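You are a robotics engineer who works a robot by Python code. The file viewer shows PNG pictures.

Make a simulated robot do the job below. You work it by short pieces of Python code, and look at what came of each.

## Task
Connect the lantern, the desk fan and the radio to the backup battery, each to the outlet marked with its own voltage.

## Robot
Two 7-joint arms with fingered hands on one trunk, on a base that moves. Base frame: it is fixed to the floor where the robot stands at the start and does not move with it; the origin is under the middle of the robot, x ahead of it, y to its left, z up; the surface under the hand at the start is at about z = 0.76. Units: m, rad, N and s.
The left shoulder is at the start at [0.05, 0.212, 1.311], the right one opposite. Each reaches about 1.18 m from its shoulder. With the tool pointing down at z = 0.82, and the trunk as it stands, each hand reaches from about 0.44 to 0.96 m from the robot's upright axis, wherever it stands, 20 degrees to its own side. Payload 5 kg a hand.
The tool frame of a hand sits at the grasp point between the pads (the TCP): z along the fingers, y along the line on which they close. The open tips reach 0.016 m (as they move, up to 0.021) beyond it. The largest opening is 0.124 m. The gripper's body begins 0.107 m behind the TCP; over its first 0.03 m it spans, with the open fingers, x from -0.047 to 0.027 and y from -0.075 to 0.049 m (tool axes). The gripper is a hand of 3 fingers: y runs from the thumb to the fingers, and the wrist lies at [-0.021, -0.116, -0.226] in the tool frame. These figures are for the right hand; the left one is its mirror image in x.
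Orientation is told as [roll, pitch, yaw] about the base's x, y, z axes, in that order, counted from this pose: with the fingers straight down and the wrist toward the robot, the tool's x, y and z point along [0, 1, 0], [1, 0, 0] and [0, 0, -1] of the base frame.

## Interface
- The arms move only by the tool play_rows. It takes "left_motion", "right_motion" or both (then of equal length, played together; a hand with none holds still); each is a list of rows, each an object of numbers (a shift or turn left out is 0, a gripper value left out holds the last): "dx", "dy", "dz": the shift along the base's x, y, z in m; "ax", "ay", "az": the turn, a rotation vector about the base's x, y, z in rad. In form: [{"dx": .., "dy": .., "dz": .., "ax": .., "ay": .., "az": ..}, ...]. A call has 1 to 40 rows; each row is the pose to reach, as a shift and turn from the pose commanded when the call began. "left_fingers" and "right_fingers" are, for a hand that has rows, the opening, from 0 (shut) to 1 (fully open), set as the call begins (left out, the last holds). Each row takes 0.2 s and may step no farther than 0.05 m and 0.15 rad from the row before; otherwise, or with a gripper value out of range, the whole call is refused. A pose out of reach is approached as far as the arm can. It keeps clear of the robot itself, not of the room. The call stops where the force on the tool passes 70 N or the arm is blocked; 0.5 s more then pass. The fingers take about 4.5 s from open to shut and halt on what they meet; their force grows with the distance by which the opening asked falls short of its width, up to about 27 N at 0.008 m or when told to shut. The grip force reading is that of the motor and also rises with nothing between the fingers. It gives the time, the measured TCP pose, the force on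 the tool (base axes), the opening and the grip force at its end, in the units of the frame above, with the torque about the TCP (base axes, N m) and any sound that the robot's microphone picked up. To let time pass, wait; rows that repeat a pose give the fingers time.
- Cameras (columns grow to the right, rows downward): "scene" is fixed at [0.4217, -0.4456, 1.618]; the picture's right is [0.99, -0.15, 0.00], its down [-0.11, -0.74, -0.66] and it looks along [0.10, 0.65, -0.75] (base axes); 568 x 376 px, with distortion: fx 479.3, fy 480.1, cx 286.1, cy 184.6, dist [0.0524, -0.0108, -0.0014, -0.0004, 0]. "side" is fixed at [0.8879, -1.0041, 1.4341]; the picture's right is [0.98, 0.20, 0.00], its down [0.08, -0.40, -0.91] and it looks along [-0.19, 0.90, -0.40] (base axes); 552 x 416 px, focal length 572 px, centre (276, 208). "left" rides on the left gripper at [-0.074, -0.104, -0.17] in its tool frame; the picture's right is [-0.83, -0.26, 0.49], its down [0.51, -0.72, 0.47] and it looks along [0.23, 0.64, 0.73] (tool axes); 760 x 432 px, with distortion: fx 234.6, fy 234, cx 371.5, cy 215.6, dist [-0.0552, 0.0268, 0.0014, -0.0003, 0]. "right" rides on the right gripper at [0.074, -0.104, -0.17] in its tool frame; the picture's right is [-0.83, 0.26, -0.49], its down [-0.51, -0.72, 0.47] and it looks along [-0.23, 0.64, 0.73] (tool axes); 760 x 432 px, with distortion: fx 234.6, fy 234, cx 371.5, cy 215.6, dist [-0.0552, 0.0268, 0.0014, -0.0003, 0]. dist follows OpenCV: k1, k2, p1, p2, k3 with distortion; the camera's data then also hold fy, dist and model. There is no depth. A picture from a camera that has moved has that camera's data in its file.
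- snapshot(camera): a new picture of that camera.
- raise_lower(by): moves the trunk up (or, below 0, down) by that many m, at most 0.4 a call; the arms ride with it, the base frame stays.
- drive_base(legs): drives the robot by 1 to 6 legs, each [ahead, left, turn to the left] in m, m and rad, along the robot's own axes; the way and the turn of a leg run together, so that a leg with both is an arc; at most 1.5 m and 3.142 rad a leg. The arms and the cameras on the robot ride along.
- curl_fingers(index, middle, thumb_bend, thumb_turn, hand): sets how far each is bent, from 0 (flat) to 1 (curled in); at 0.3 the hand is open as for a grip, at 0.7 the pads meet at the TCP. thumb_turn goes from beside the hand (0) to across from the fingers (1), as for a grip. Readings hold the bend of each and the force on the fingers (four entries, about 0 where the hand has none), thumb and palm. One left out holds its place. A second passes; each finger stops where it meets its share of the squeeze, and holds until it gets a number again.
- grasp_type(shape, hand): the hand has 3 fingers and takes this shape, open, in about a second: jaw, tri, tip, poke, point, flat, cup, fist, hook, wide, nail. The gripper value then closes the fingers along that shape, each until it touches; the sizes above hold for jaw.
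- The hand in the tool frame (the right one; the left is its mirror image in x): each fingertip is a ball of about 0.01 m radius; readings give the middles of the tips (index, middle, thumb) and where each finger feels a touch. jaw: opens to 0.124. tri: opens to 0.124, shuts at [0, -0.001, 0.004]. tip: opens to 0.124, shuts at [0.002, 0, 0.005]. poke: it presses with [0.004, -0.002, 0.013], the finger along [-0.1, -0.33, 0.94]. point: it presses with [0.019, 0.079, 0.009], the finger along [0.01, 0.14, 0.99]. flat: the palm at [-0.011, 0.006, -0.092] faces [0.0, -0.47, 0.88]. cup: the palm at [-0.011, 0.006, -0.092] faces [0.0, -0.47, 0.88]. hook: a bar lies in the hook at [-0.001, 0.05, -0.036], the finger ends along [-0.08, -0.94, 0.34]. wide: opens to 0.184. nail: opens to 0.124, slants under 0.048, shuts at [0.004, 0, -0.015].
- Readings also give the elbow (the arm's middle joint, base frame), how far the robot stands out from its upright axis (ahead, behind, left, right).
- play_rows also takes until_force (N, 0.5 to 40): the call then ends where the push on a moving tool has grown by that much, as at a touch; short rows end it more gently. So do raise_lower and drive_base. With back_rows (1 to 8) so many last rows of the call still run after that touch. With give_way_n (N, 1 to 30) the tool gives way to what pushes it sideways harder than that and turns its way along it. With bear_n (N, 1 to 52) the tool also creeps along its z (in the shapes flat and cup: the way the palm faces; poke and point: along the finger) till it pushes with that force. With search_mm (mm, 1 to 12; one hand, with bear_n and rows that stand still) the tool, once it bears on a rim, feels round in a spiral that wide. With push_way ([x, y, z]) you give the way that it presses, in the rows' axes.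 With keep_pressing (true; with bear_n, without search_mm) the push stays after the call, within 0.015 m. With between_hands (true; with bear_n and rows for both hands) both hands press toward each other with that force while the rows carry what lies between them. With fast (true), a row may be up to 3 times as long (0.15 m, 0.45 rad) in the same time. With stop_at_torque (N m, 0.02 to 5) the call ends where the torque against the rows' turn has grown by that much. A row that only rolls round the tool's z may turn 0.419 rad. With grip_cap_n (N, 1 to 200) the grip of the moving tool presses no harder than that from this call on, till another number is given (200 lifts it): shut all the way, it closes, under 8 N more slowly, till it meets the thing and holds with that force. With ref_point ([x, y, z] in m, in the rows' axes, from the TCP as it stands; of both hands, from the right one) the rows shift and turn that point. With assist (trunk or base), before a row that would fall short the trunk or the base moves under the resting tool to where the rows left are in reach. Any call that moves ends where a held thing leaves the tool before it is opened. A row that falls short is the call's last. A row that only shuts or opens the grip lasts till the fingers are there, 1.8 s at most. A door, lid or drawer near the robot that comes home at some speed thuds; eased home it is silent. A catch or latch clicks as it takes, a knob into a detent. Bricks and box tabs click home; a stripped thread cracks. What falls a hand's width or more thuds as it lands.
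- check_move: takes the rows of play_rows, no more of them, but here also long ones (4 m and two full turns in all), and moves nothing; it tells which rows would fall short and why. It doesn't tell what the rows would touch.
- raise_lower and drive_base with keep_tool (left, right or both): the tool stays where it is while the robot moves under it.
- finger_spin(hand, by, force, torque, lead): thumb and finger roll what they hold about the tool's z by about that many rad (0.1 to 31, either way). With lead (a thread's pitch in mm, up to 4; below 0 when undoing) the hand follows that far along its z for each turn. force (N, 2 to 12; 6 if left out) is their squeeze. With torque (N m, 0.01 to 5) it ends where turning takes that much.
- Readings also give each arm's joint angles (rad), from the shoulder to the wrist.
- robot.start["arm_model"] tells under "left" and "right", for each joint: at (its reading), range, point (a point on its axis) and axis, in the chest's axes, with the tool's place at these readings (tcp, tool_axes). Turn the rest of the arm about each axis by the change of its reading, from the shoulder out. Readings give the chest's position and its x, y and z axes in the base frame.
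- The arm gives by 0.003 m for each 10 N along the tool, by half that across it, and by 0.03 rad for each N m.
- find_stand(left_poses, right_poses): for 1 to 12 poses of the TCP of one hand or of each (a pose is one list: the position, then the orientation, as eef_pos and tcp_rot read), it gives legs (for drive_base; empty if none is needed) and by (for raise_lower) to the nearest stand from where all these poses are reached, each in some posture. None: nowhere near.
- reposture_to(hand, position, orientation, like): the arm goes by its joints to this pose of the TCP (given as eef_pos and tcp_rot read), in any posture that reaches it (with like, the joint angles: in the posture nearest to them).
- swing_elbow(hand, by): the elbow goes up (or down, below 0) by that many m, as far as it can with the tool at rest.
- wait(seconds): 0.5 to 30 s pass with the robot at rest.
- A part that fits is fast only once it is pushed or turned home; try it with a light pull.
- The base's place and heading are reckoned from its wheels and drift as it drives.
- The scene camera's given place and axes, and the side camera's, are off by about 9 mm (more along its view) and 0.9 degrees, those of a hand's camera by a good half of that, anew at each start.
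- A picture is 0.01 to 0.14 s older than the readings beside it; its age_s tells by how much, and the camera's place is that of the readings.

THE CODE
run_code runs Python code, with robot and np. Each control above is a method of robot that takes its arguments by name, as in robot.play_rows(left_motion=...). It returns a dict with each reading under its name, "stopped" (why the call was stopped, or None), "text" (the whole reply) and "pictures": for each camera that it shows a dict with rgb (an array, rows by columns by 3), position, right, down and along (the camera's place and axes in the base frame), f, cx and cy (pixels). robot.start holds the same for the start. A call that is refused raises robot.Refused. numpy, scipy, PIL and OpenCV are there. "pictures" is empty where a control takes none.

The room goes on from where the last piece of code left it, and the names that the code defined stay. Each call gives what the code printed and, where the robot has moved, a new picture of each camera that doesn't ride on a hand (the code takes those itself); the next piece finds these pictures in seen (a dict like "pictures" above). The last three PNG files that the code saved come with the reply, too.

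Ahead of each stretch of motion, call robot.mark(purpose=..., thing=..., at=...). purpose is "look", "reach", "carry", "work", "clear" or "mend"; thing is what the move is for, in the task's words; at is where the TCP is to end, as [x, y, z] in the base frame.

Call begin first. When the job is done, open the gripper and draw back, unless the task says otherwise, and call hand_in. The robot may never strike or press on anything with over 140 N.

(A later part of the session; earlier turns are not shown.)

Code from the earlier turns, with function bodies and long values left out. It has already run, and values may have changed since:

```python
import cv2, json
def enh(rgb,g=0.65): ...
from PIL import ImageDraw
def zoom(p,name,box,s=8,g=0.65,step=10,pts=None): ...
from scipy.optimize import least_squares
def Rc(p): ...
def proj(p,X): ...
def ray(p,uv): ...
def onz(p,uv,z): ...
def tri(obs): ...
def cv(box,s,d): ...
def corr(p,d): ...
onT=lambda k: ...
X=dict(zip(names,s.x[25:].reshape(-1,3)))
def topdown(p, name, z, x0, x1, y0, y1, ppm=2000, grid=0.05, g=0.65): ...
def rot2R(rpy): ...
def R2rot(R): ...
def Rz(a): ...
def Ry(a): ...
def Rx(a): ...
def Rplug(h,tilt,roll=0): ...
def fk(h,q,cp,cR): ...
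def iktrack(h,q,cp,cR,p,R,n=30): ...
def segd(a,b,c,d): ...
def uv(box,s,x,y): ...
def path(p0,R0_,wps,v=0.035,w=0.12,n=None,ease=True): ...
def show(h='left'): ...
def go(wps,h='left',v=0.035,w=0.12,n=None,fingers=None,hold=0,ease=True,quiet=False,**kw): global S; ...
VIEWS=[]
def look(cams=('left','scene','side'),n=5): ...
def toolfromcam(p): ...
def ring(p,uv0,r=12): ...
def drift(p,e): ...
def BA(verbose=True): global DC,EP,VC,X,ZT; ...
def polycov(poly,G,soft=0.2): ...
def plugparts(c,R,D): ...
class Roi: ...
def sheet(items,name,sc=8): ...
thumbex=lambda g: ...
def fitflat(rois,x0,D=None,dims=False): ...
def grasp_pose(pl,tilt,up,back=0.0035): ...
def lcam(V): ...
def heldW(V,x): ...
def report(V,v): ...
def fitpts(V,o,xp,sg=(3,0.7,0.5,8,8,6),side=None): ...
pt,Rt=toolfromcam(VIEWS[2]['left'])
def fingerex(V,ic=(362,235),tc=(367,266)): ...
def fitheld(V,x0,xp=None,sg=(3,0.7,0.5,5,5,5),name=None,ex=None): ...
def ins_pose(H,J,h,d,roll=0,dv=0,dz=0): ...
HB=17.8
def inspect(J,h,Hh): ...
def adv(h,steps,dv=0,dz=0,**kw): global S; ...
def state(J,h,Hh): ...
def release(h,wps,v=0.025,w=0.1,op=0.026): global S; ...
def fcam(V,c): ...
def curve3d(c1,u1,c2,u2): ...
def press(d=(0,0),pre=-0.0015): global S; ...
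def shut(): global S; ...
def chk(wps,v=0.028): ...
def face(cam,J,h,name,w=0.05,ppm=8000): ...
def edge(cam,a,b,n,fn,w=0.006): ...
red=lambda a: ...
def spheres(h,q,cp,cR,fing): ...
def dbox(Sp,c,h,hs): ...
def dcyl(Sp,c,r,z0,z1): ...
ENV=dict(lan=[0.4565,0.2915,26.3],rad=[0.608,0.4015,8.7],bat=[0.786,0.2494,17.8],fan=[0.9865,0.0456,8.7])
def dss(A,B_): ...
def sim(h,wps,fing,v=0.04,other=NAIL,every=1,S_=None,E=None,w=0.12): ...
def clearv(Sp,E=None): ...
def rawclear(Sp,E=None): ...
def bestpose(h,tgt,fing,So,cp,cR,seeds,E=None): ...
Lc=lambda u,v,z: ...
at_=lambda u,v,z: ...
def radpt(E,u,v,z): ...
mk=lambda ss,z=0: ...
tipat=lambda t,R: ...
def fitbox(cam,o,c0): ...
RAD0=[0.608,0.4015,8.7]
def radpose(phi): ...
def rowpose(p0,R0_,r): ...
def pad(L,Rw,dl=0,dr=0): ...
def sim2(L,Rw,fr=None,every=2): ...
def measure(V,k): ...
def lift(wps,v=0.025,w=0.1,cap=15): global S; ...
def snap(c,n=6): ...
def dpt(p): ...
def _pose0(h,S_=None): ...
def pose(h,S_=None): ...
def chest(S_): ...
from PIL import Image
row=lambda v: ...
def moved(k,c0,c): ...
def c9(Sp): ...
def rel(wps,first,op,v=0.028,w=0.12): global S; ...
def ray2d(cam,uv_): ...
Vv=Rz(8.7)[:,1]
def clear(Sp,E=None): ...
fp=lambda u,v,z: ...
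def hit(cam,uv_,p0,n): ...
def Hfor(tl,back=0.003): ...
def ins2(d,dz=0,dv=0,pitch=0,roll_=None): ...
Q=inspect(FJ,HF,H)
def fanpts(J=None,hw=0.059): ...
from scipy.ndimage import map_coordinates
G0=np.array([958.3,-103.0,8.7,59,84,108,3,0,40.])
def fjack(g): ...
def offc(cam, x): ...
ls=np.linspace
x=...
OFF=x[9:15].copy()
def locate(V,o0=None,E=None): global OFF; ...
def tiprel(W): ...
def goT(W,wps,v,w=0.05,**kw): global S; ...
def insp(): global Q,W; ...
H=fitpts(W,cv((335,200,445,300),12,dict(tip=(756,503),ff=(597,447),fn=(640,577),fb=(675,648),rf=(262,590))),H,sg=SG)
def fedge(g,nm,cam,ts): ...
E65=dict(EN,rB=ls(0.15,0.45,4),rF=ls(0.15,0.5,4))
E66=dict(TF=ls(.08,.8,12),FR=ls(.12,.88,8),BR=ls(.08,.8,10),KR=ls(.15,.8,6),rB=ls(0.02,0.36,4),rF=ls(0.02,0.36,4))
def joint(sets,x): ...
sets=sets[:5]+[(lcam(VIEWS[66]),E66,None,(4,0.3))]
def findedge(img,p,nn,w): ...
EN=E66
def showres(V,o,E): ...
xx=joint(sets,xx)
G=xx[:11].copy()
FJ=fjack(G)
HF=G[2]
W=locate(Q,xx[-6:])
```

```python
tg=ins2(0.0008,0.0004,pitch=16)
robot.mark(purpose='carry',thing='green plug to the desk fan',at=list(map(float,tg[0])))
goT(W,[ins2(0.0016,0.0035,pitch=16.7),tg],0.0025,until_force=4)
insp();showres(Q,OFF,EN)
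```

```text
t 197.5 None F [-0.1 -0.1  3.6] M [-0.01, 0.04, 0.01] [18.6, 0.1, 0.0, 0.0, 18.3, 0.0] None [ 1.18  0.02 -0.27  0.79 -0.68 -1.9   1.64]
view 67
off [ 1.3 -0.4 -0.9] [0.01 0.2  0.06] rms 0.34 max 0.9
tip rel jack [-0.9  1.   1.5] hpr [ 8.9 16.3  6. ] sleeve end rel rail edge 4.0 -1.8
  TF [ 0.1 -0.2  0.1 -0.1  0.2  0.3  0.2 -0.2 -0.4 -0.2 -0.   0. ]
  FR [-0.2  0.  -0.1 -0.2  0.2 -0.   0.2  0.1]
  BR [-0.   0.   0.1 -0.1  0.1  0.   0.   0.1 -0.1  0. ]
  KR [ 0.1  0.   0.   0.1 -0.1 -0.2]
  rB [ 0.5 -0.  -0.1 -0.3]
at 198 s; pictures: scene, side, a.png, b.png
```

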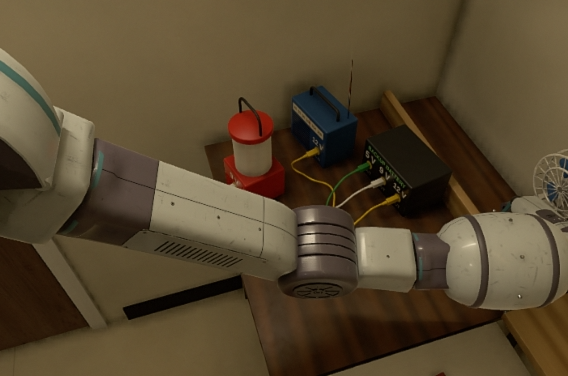

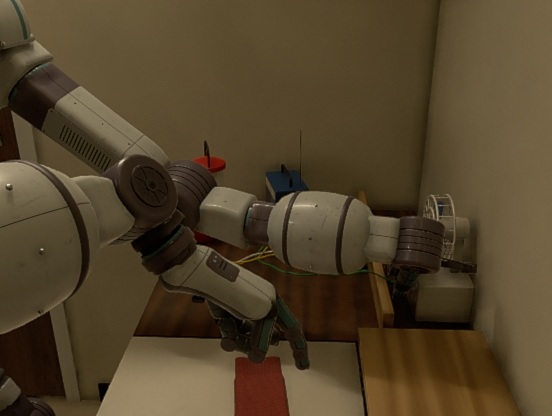

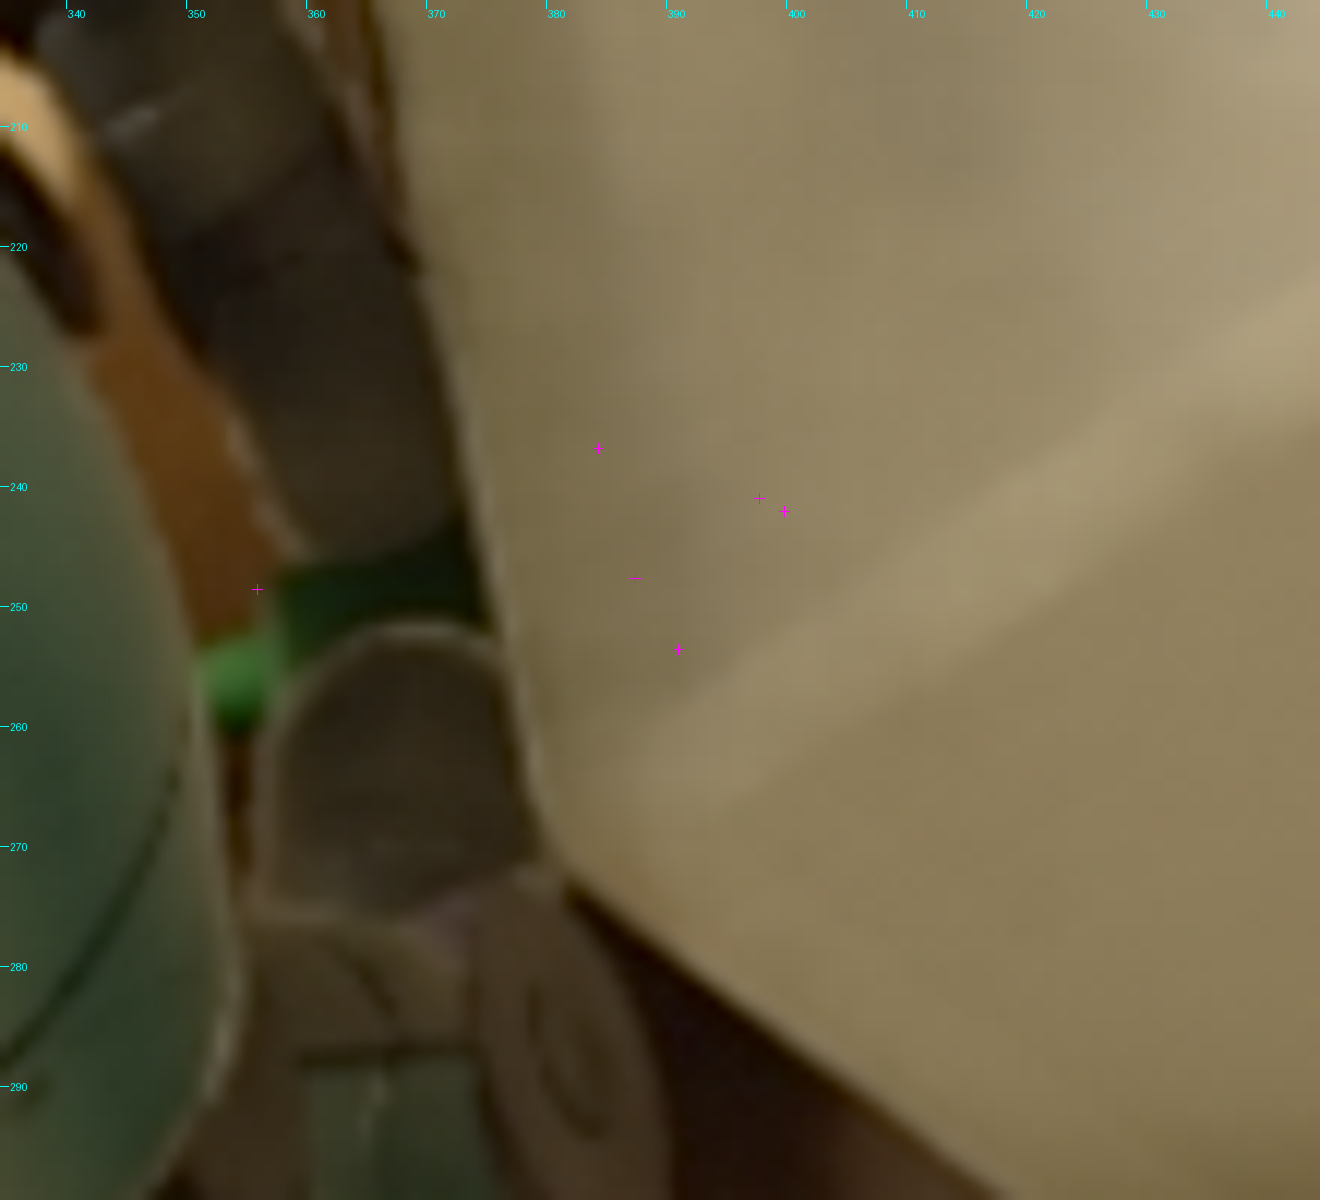

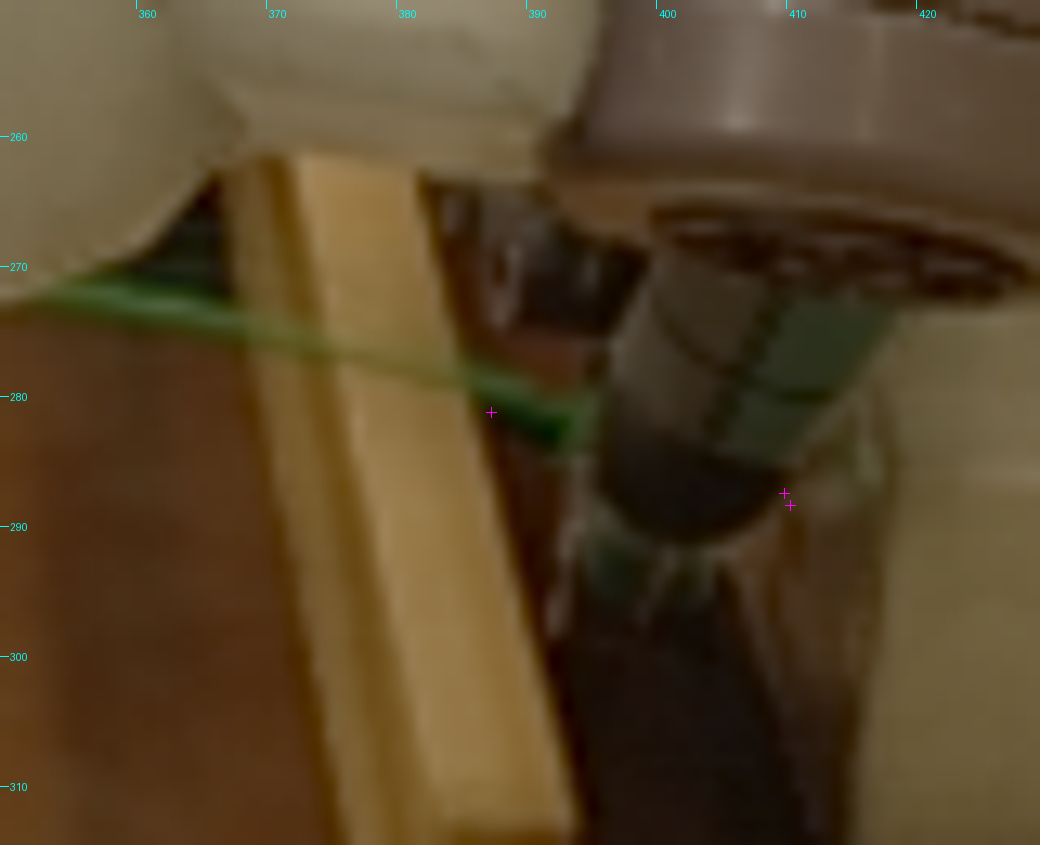

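```python
def strip(cam,J,h,name=None,plane='v',s0=0.0,s1=0.12,t0=-0.03,t1=0.012,ppm=10000):
    s=np.arange(s0,s1,1/ppm);t=np.arange(t1,t0,-1/ppm);d=np.array([0,0,1.]) if plane=='v' else Rz(h)[:,1]
    P=J-s[None,:,None]*Rz(h)[:,0]+t[:,None,None]*d
    m_=proj(cam,P.reshape(-1,3)).reshape(len(t),len(s),2).astype(np.float32)
    im=Image.fromarray(np.clip(cv2.remap(enh(cam['rgb'],0.6).astype(np.float32),m_[...,0],m_[...,1],cv2.INTER_CUBIC),0,255).astype(np.uint8));dr=ImageDraw.Draw(im)
    for k in range(0,int(s1*1000),10):
        X_=(k/1e3-s0)*ppm;dr.text((X_+2,2),str(k),fill=(0,255,255));dr.line([(X_,t1*ppm-2),(X_,t1*ppm+2)],fill=(255,0,255));dr.line([(X_-3,t1*ppm),(X_+3,t1*ppm)],fill=(255,0,255));dr.line([(X_,0),(X_,10)],fill=(0,255,255))
    return np.array(im)
Image.fromarray(np.vstack([strip(lcam(VIEWS[i]),X['J9'],HB,plane='h',t0=-0.015,t1=0.02) for i in(42,43,47)])).save('a.png')
RJn=moved('rJ',RAD0,ENV['rad'])
Image.fromarray(np.vstack([strip(fcam(VIEWS[38],'side'),X['J9'],HB),strip(fcam(VIEWS[38],'side'),RJn,22.8),strip(fcam(VIEWS[48],'side'),X['J5'],HB)])).save('b.png')
Image.fromarray(np.vstack([strip(fcam(VIEWS[i],'side'),FJ,HF,s1=0.14,t0=-0.005,t1=0.05,ppm=9000) for i in(66,67)])).save('c.png')
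```

```text
at 198 s; pictures: a.png, b.png, c.png
```

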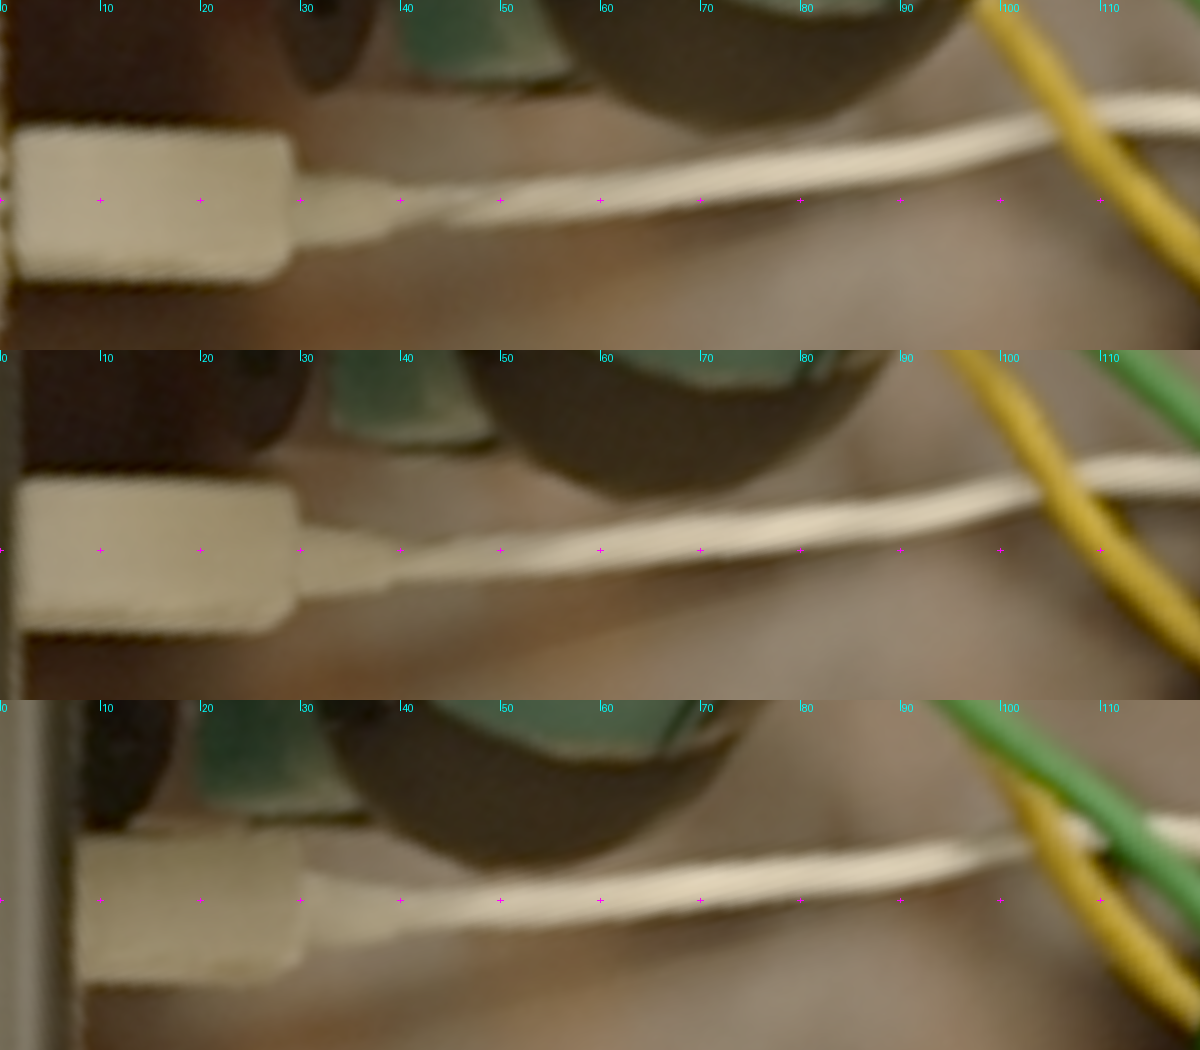

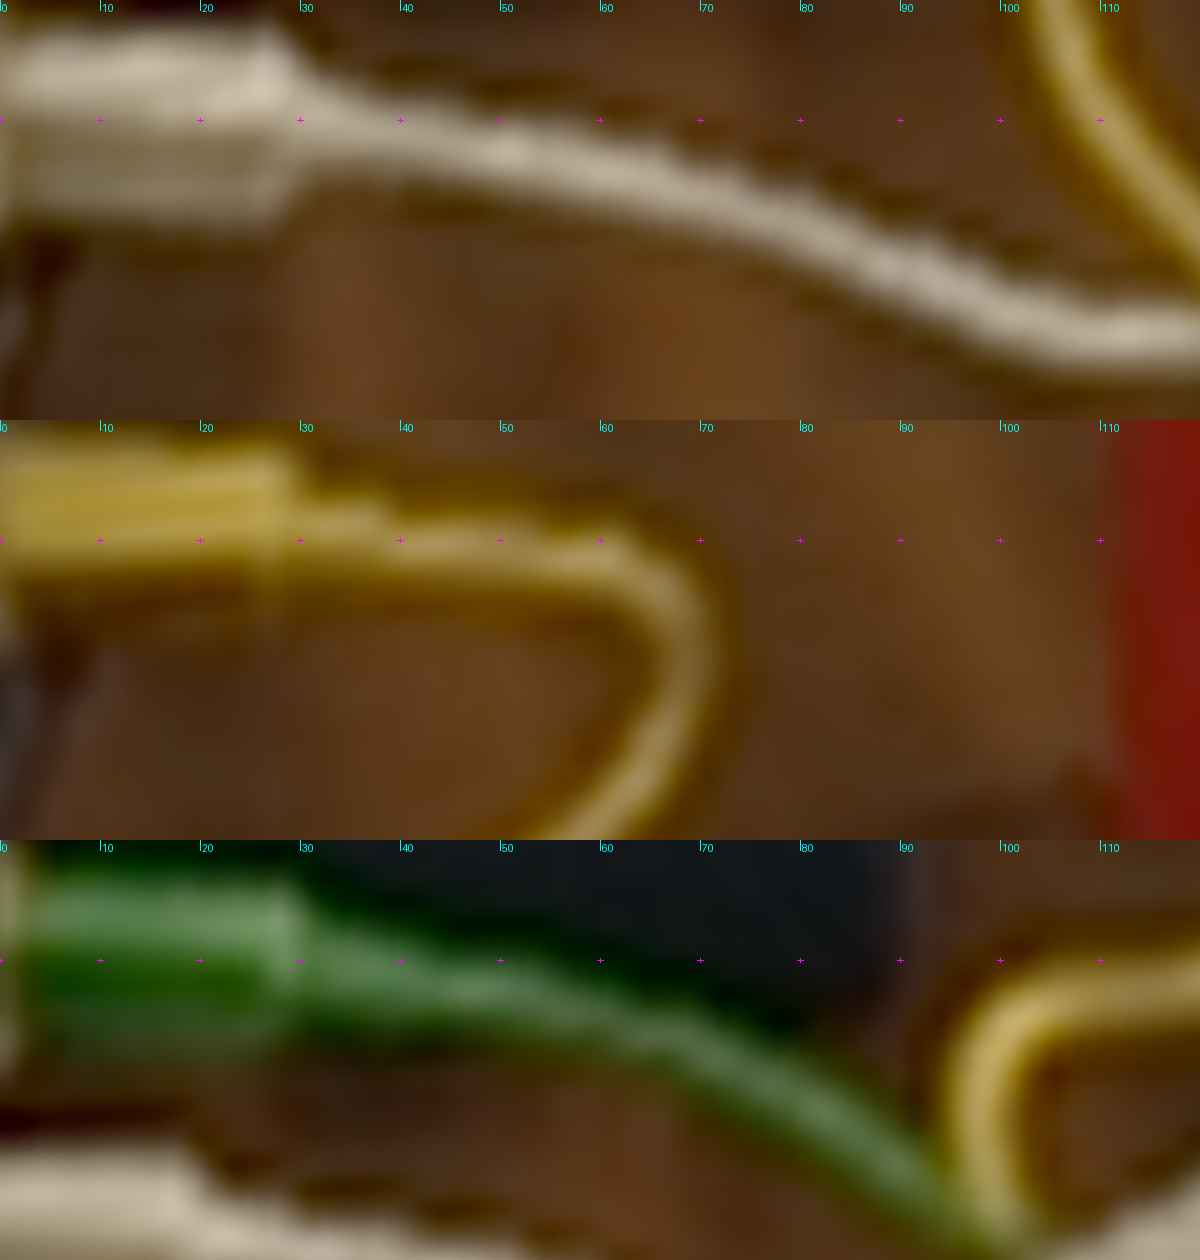

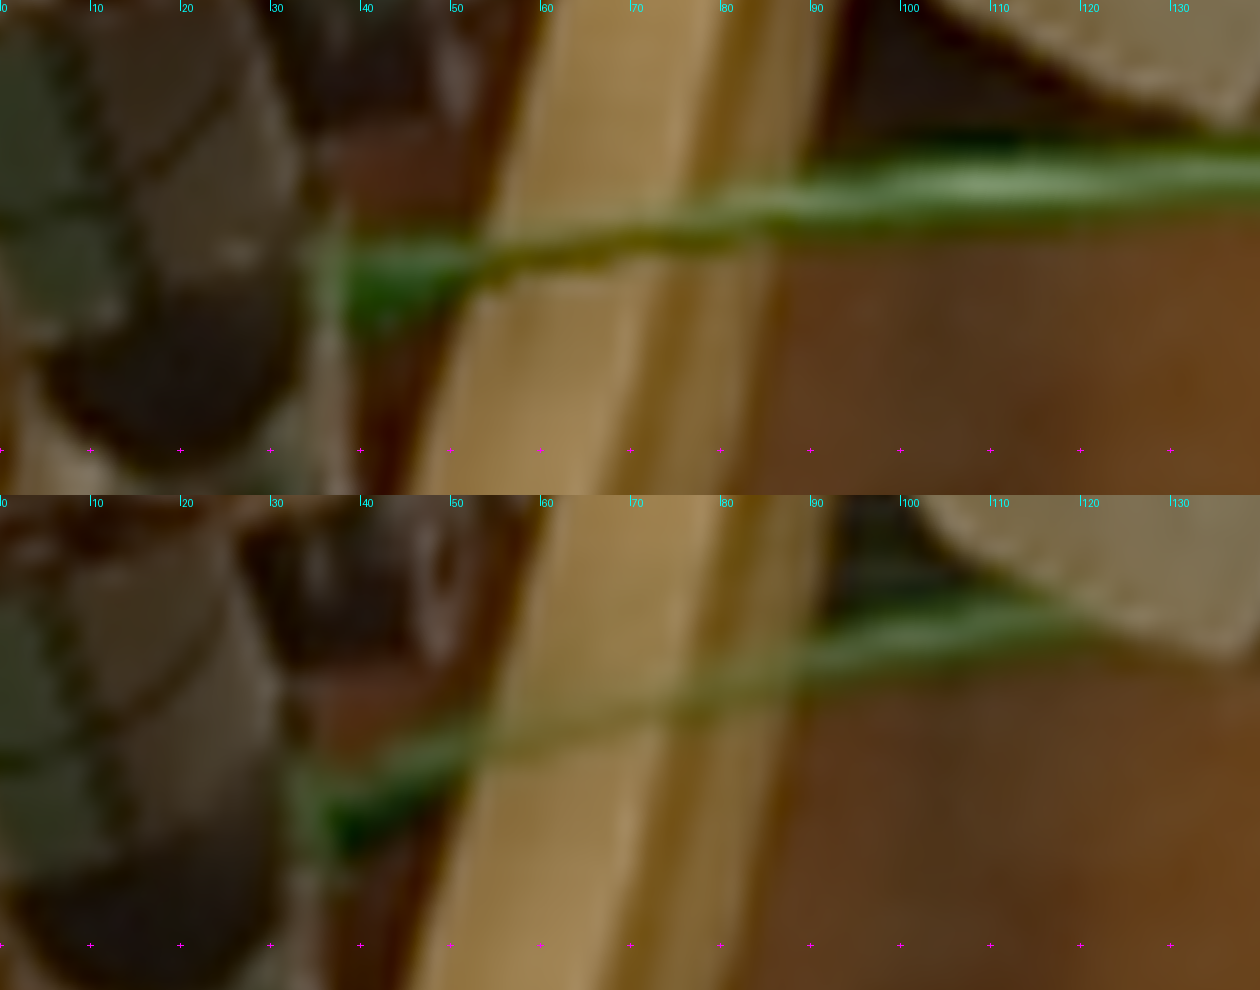

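```python
Q=look(('left','side','right'),n=24)
def crop(p,box,s,lo,hi,g=0.6,ch=None):
    a=np.asarray(p['rgb'],np.float32)[box[1]:box[3],box[0]:box[2]]
    if ch is not None: a=np.repeat(ch(a)[...,None],3,2)
    a=cv2.resize(a,None,fx=s,fy=s,interpolation=cv2.INTER_CUBIC);a=(np.clip((a-lo)/(hi-lo),0,1)**g*255).astype(np.uint8)
    for x_ in range(box[0],box[2]):
        for y_ in range(box[1],box[3]):
            if x_%5==0 and y_%5==0: a[int((y_-box[1]+.5)*s)-1:int((y_-box[1]+.5)*s)+1,int((x_-box[0]+.5)*s)-1:int((x_-box[0]+.5)*s)+1]=(255,0,255)
    return a
bx_=(345,233,400,266)
Image.fromarray(np.vstack([crop(V['left'],bx_,14,0,h_) for V,h_ in((VIEWS[65],110),(VIEWS[66],50),(Q,36))])).save('a.png')
bx_=(378,268,420,298)
Image.fromarray(np.vstack([crop(V['side'],bx_,20,0,90) for V in(VIEWS[66],Q)])).save('b.png')
zoom(Q['right'],'c.png',(120,0,300,110),7)
```

```text
view 68
at 198 s; pictures: a.png, b.png, c.png
```

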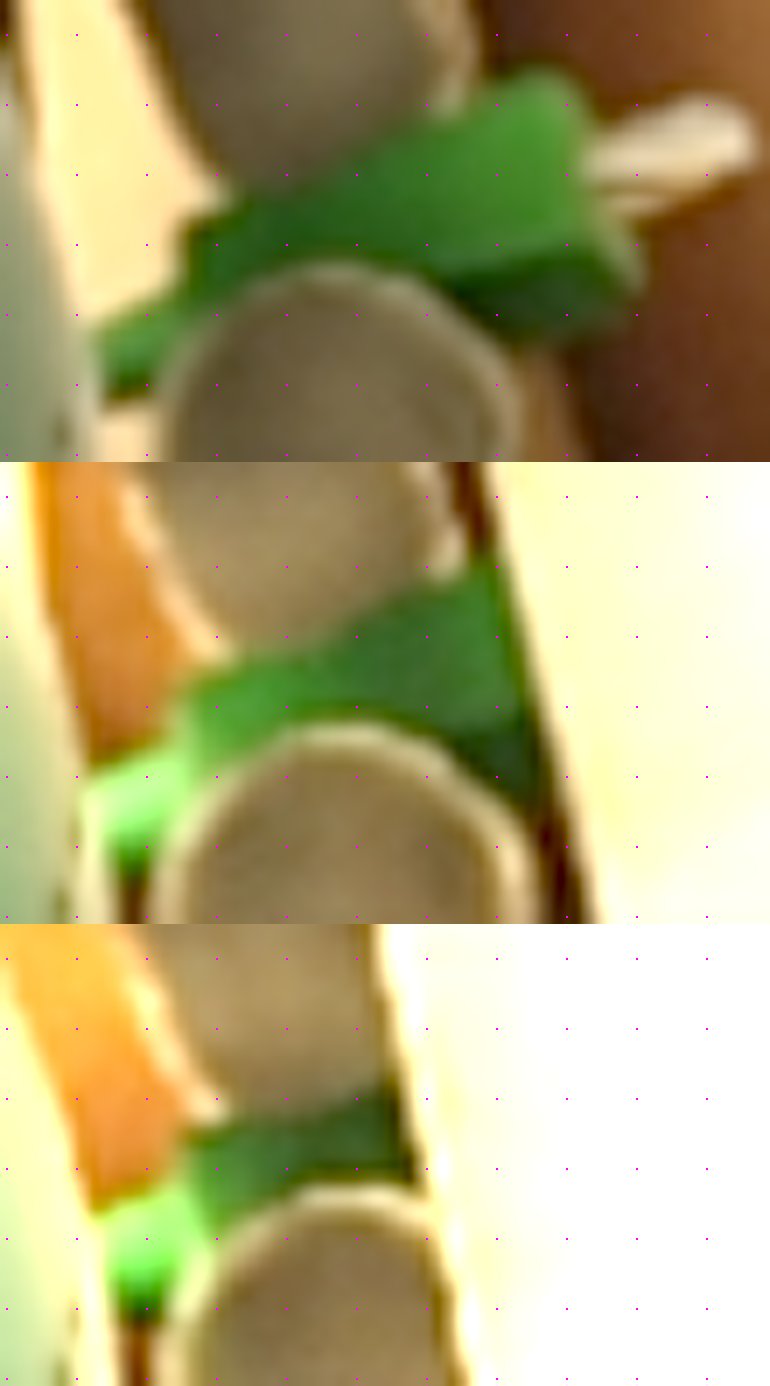

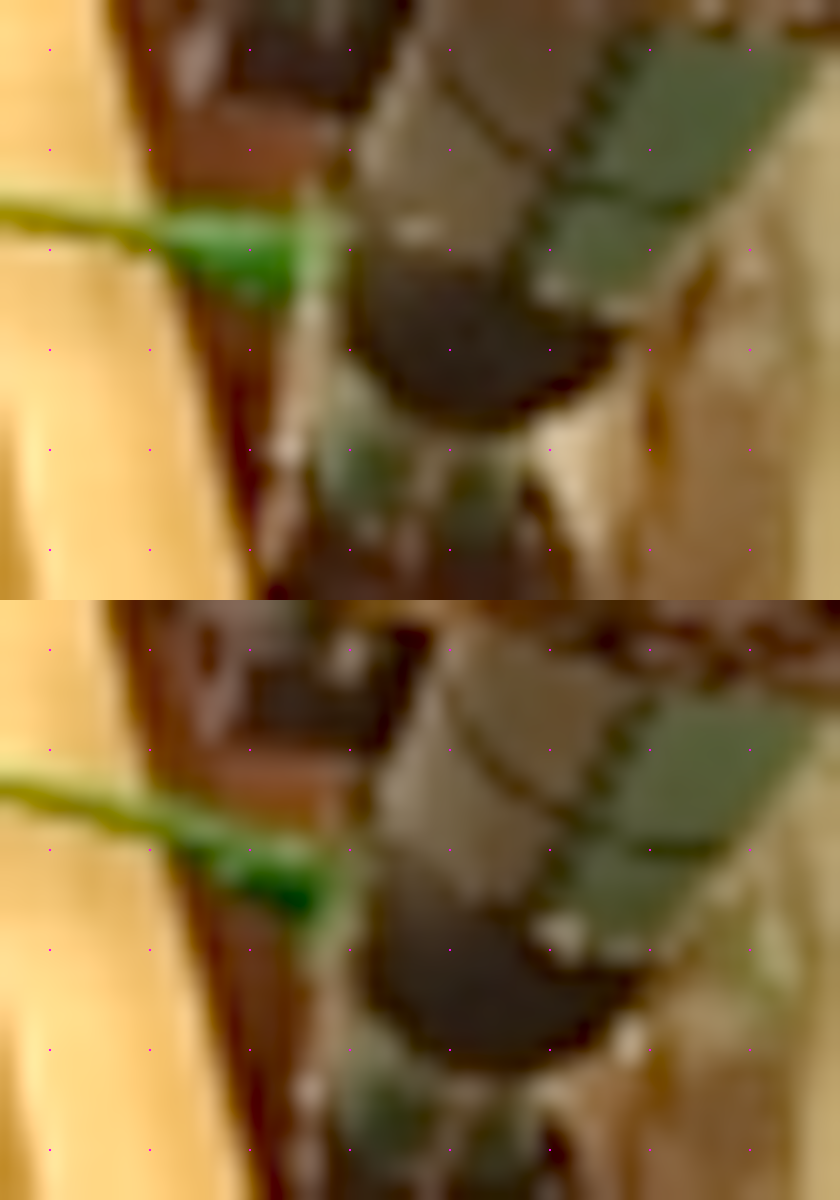

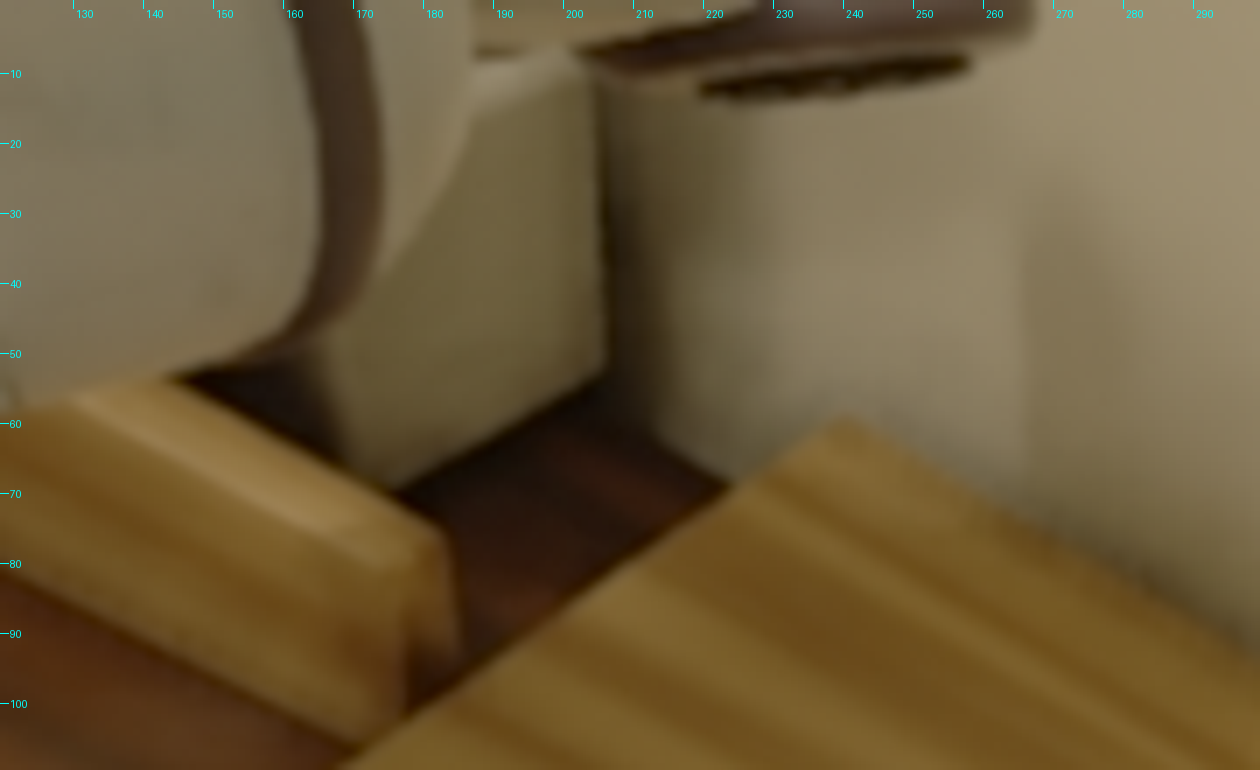

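```python
def trace(V,cols):
    a=np.asarray(V['side']['rgb'],float);cam=fcam(V,'side');out=[];v=None
    gm=(a[...,1]-0.8*a[...,0])
    for c_ in cols:
        lo,hi=(274,290) if v is None else (int(v)-3,int(v)+5)
        w=gm[lo:hi,c_];w=np.clip(w-(w.max()+w.min())/2,0,None);v=lo+np.sum(w*np.arange(len(w)))/w.sum()
        P=hit(cam,(c_,v),FJ+Vv*0.001,Rz(HF)[:,1]);out.append([-(P-FJ)@Rz(HF)[:,0]*1e3,(P-FJ)[2]*1e3])
    return np.array(out)
im=Image.new('RGB',(1300,700),'white');dr=ImageDraw.Draw(im)
for s0 in range(30,130,10): dr.line([((s0-30)*13,0),((s0-30)*13,700)],fill=(220,220,220));dr.text(((s0-30)*13+2,2),str(s0),fill='black')
for z0 in range(5,45,5): dr.line([(0,700-(z0-5)*18),(1300,700-(z0-5)*18)],fill=(220,220,220));dr.text((2,690-(z0-5)*18),str(z0),fill='black')
dr.rectangle([((52.9-30)*13,700-12.2*18),((72.5-30)*13,700)],outline='brown')
for V,col in((VIEWS[66],'blue'),(Q,'red'),(VIEWS[67],'orange')):
    for s0,z0 in trace(V,range(392,352,-1)): dr.ellipse([((s0-30)*13-3,700-(z0-5)*18-3),((s0-30)*13+3,700-(z0-5)*18+3)],fill=col)
im.save('a.png')
V=VIEWS[56];zoom(V['left'],'b.png',(180,280,310,420),8)
zoom(VIEWS[41]['left'],'c.png',(215,290,335,410),9)
```

```text
at 198 s; pictures: a.png, b.png, c.png
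```

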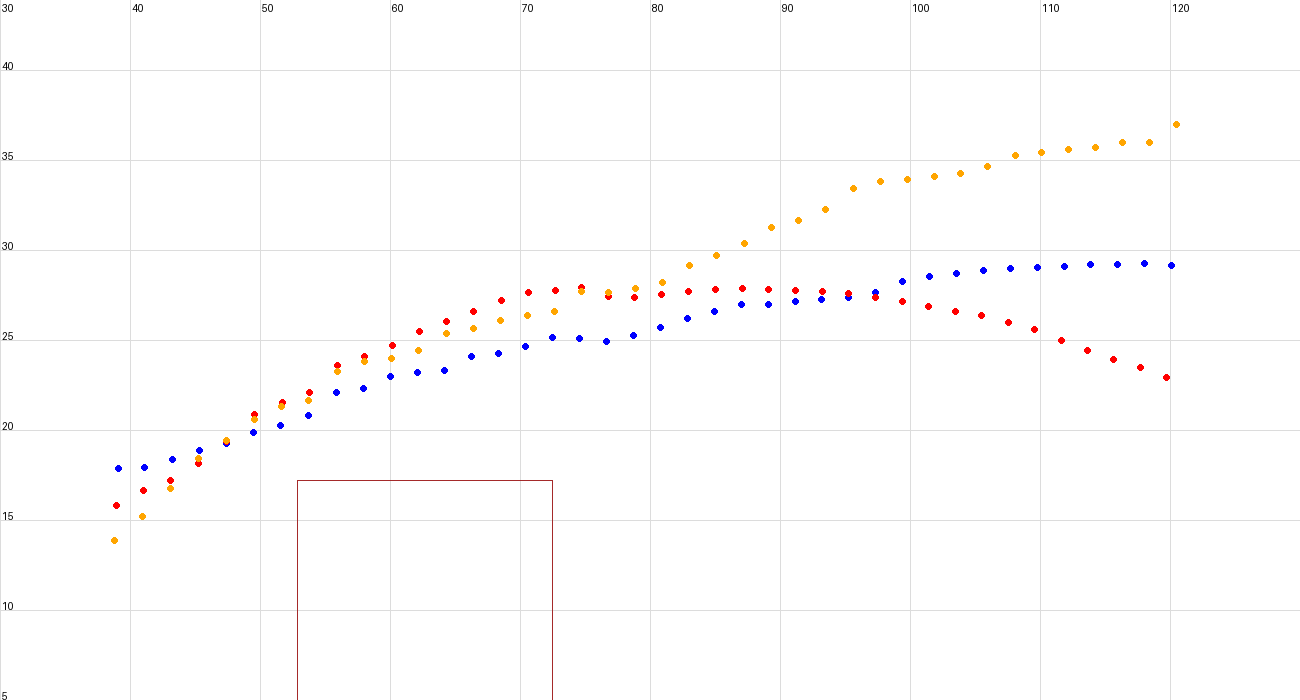

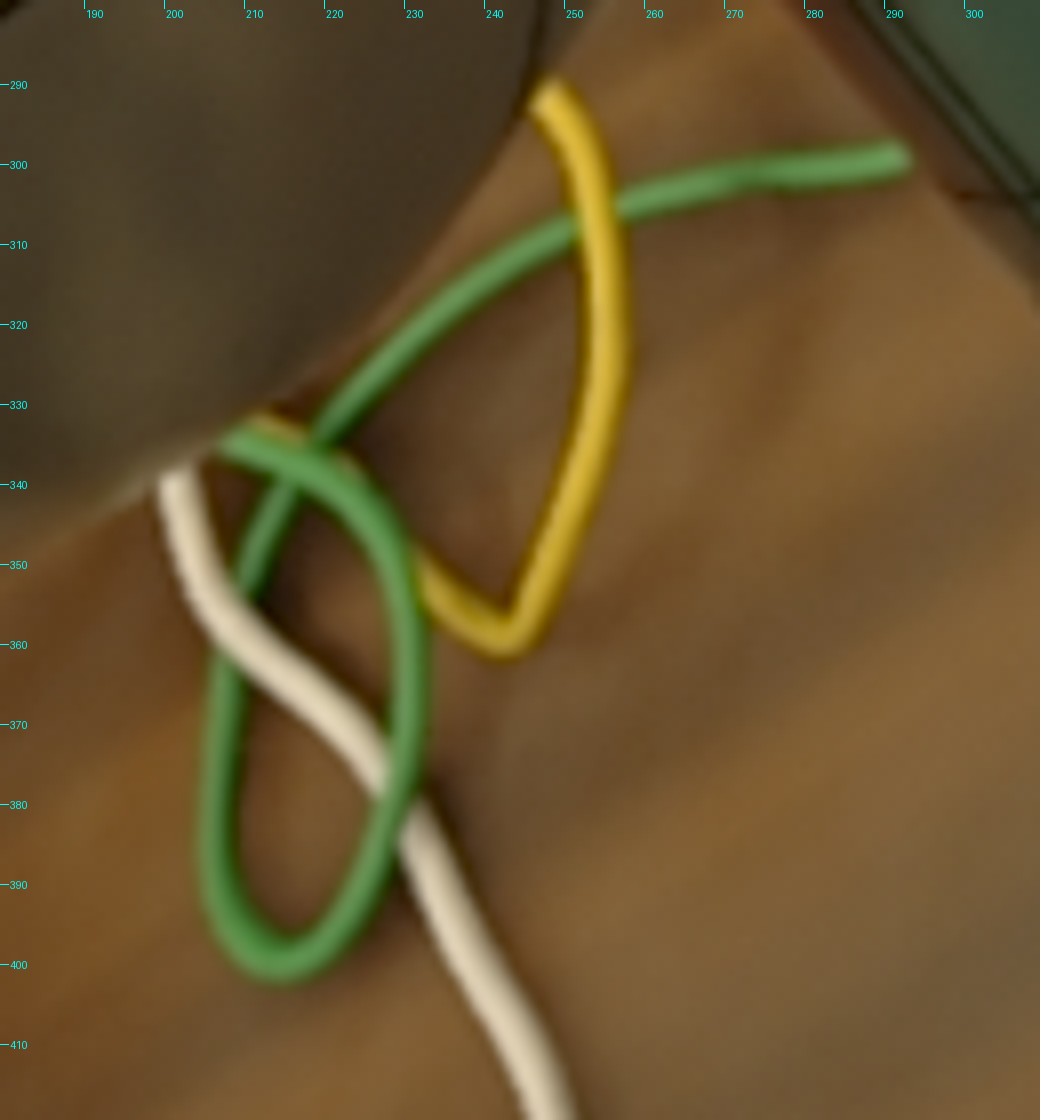

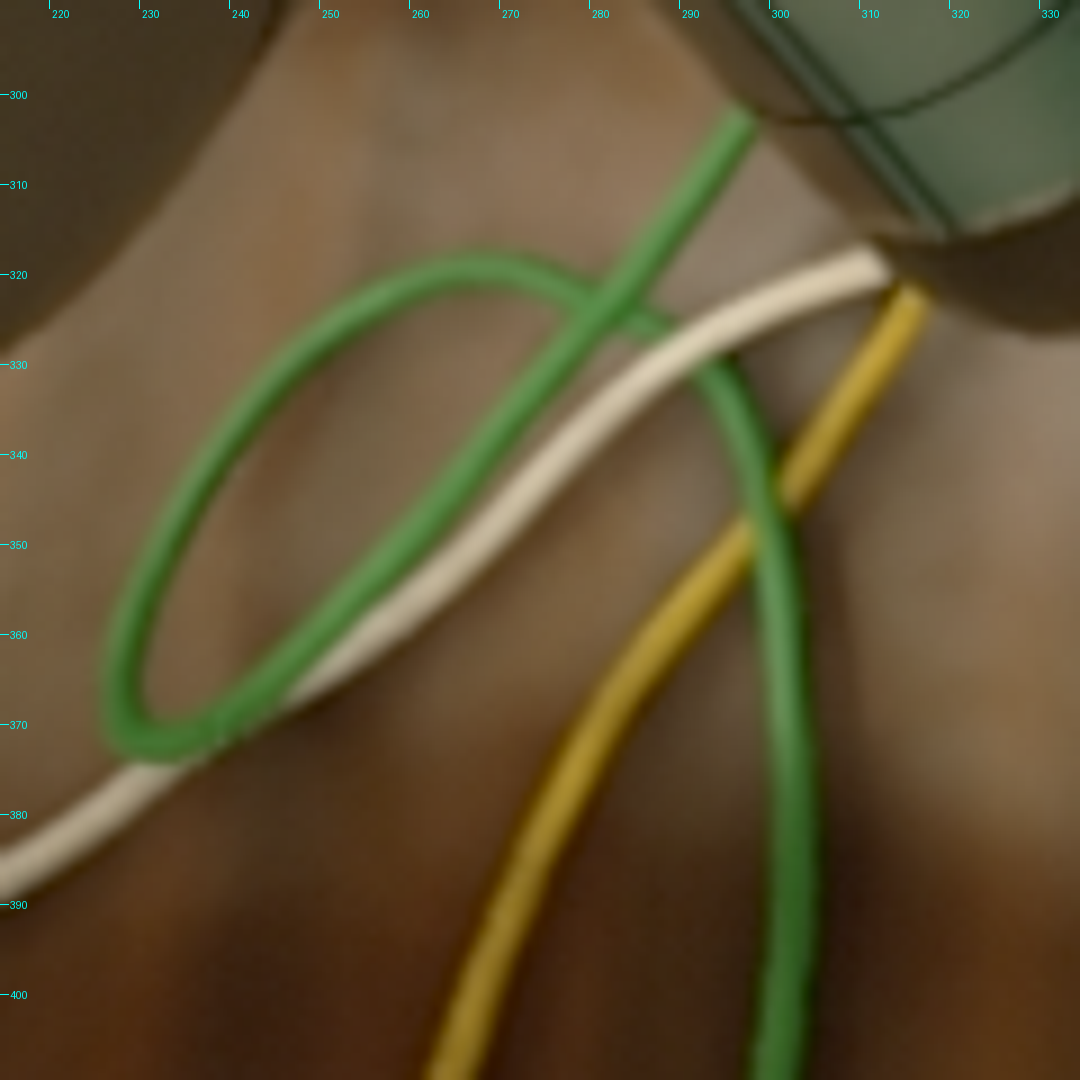

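```python
def meanF(n=40):
    A=[robot.snapshot(camera='side') for _ in range(n)]
    F=np.mean([a['left_force'] for a in A],0);M=np.mean([a['left_moment'] for a in A],0);print('t',A[0]['time'],A[-1]['time'],'F',np.round(Rz(HF).T@F,2),'sd',np.round(np.std([a['left_force'] for a in A],0),2),'M',np.round(Rz(HF).T@M,3),A[-1]['left_finger forces'],A[-1].get('left_touch'))
    return Rz(HF).T@F,Rz(HF).T@M
meanF()
W=locate(Q);tiprel(W);pt,Rt=toolfromcam(W['left']);print('TCP rel jack',Rz(HF).T@(pt-FJ)*1e3)
bx_=(345,233,400,266)
Image.fromarray(np.vstack([crop(V['left'],bx_,14,0,h_) for V,h_ in((VIEWS[66],50),(VIEWS[67],36),(Q,36))])).save('a.png')
zoom(Q['side'],'b.png',(200,200,480,340),5)
```

```text
Traceback (most recent call last):
  File "code133", line 5, in <module>
    meanF()
    ~~~~~^^
  File "code133", line 3, in meanF
    F=np.mean([a['left_force'] for a in A],0);M=np.mean([a['left_moment'] for a in A],0);print('t',A[0]['time'],A[-1]['time'],'F',np.round(Rz(HF).T@F,2),'sd',np.round(np.std([a['left_force'] for a in A],0),2),'M',np.round(Rz(HF).T@M,3),A[-1]['left_finger forces'],A[-1].get('left_touch'))
               ~^^^^^^^^^^^^^^
KeyError: 'left_force'
at 198 s; pictures: none, as the robot has not moved
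```

```python
S=robot.wait(seconds=1.0)
print({k:S[k] for k in S if k.startswith('left') and any(t in k for t in('force','moment','touch','tips'))},S['time'])
Q=look(('left','side'),n=16)
W=locate(Q);tiprel(W);pt,Rt=toolfromcam(W['left']);print('TCP rel jack',Rz(HF).T@(pt-FJ)*1e3)
bx_=(345,233,400,266)
Image.fromarray(np.vstack([crop(V['left'],bx_,14,0,h_) for V,h_ in((VIEWS[66],50),(VIEWS[67],36),(Q,36))])).save('a.png')
zoom(Q['side'],'b.png',(200,200,480,340),5)
```

```text
{'left_force': [0.2, -0.5, 0.4], 'left_mean force': [0.52, 0.16, 0.55], 'left_moment': [-0.02, 0.01, -0.01], 'left_finger_force': 20.0, 'left_finger forces': [18.3, 0.0, 0.1, 0.0, 17.8, 0.1], 'left_fingertips': [[-0.008, 0.0113, -0.0153], [0.013, -0.0028, -0.0707], [-0.0048, -0.0165, -0.0155]], 'left_touch': [[-0.0059, 0.005, -0.0129], None, [-0.0046, -0.0083, -0.0137]]} 199.4
view 69
off [ 1.1 -0.6 -1.2] [0.01 0.26 0.14] rms 0.41 max 1.5
tip rel jack [-1.   0.8  1.1] hpr [ 9.  16.3  6. ] sleeve end rel rail edge 3.9 -2.2
TCP rel jack [-33.7331   6.1497   0.0548]
at 199 s; pictures: scene, side, a.png, b.png
```

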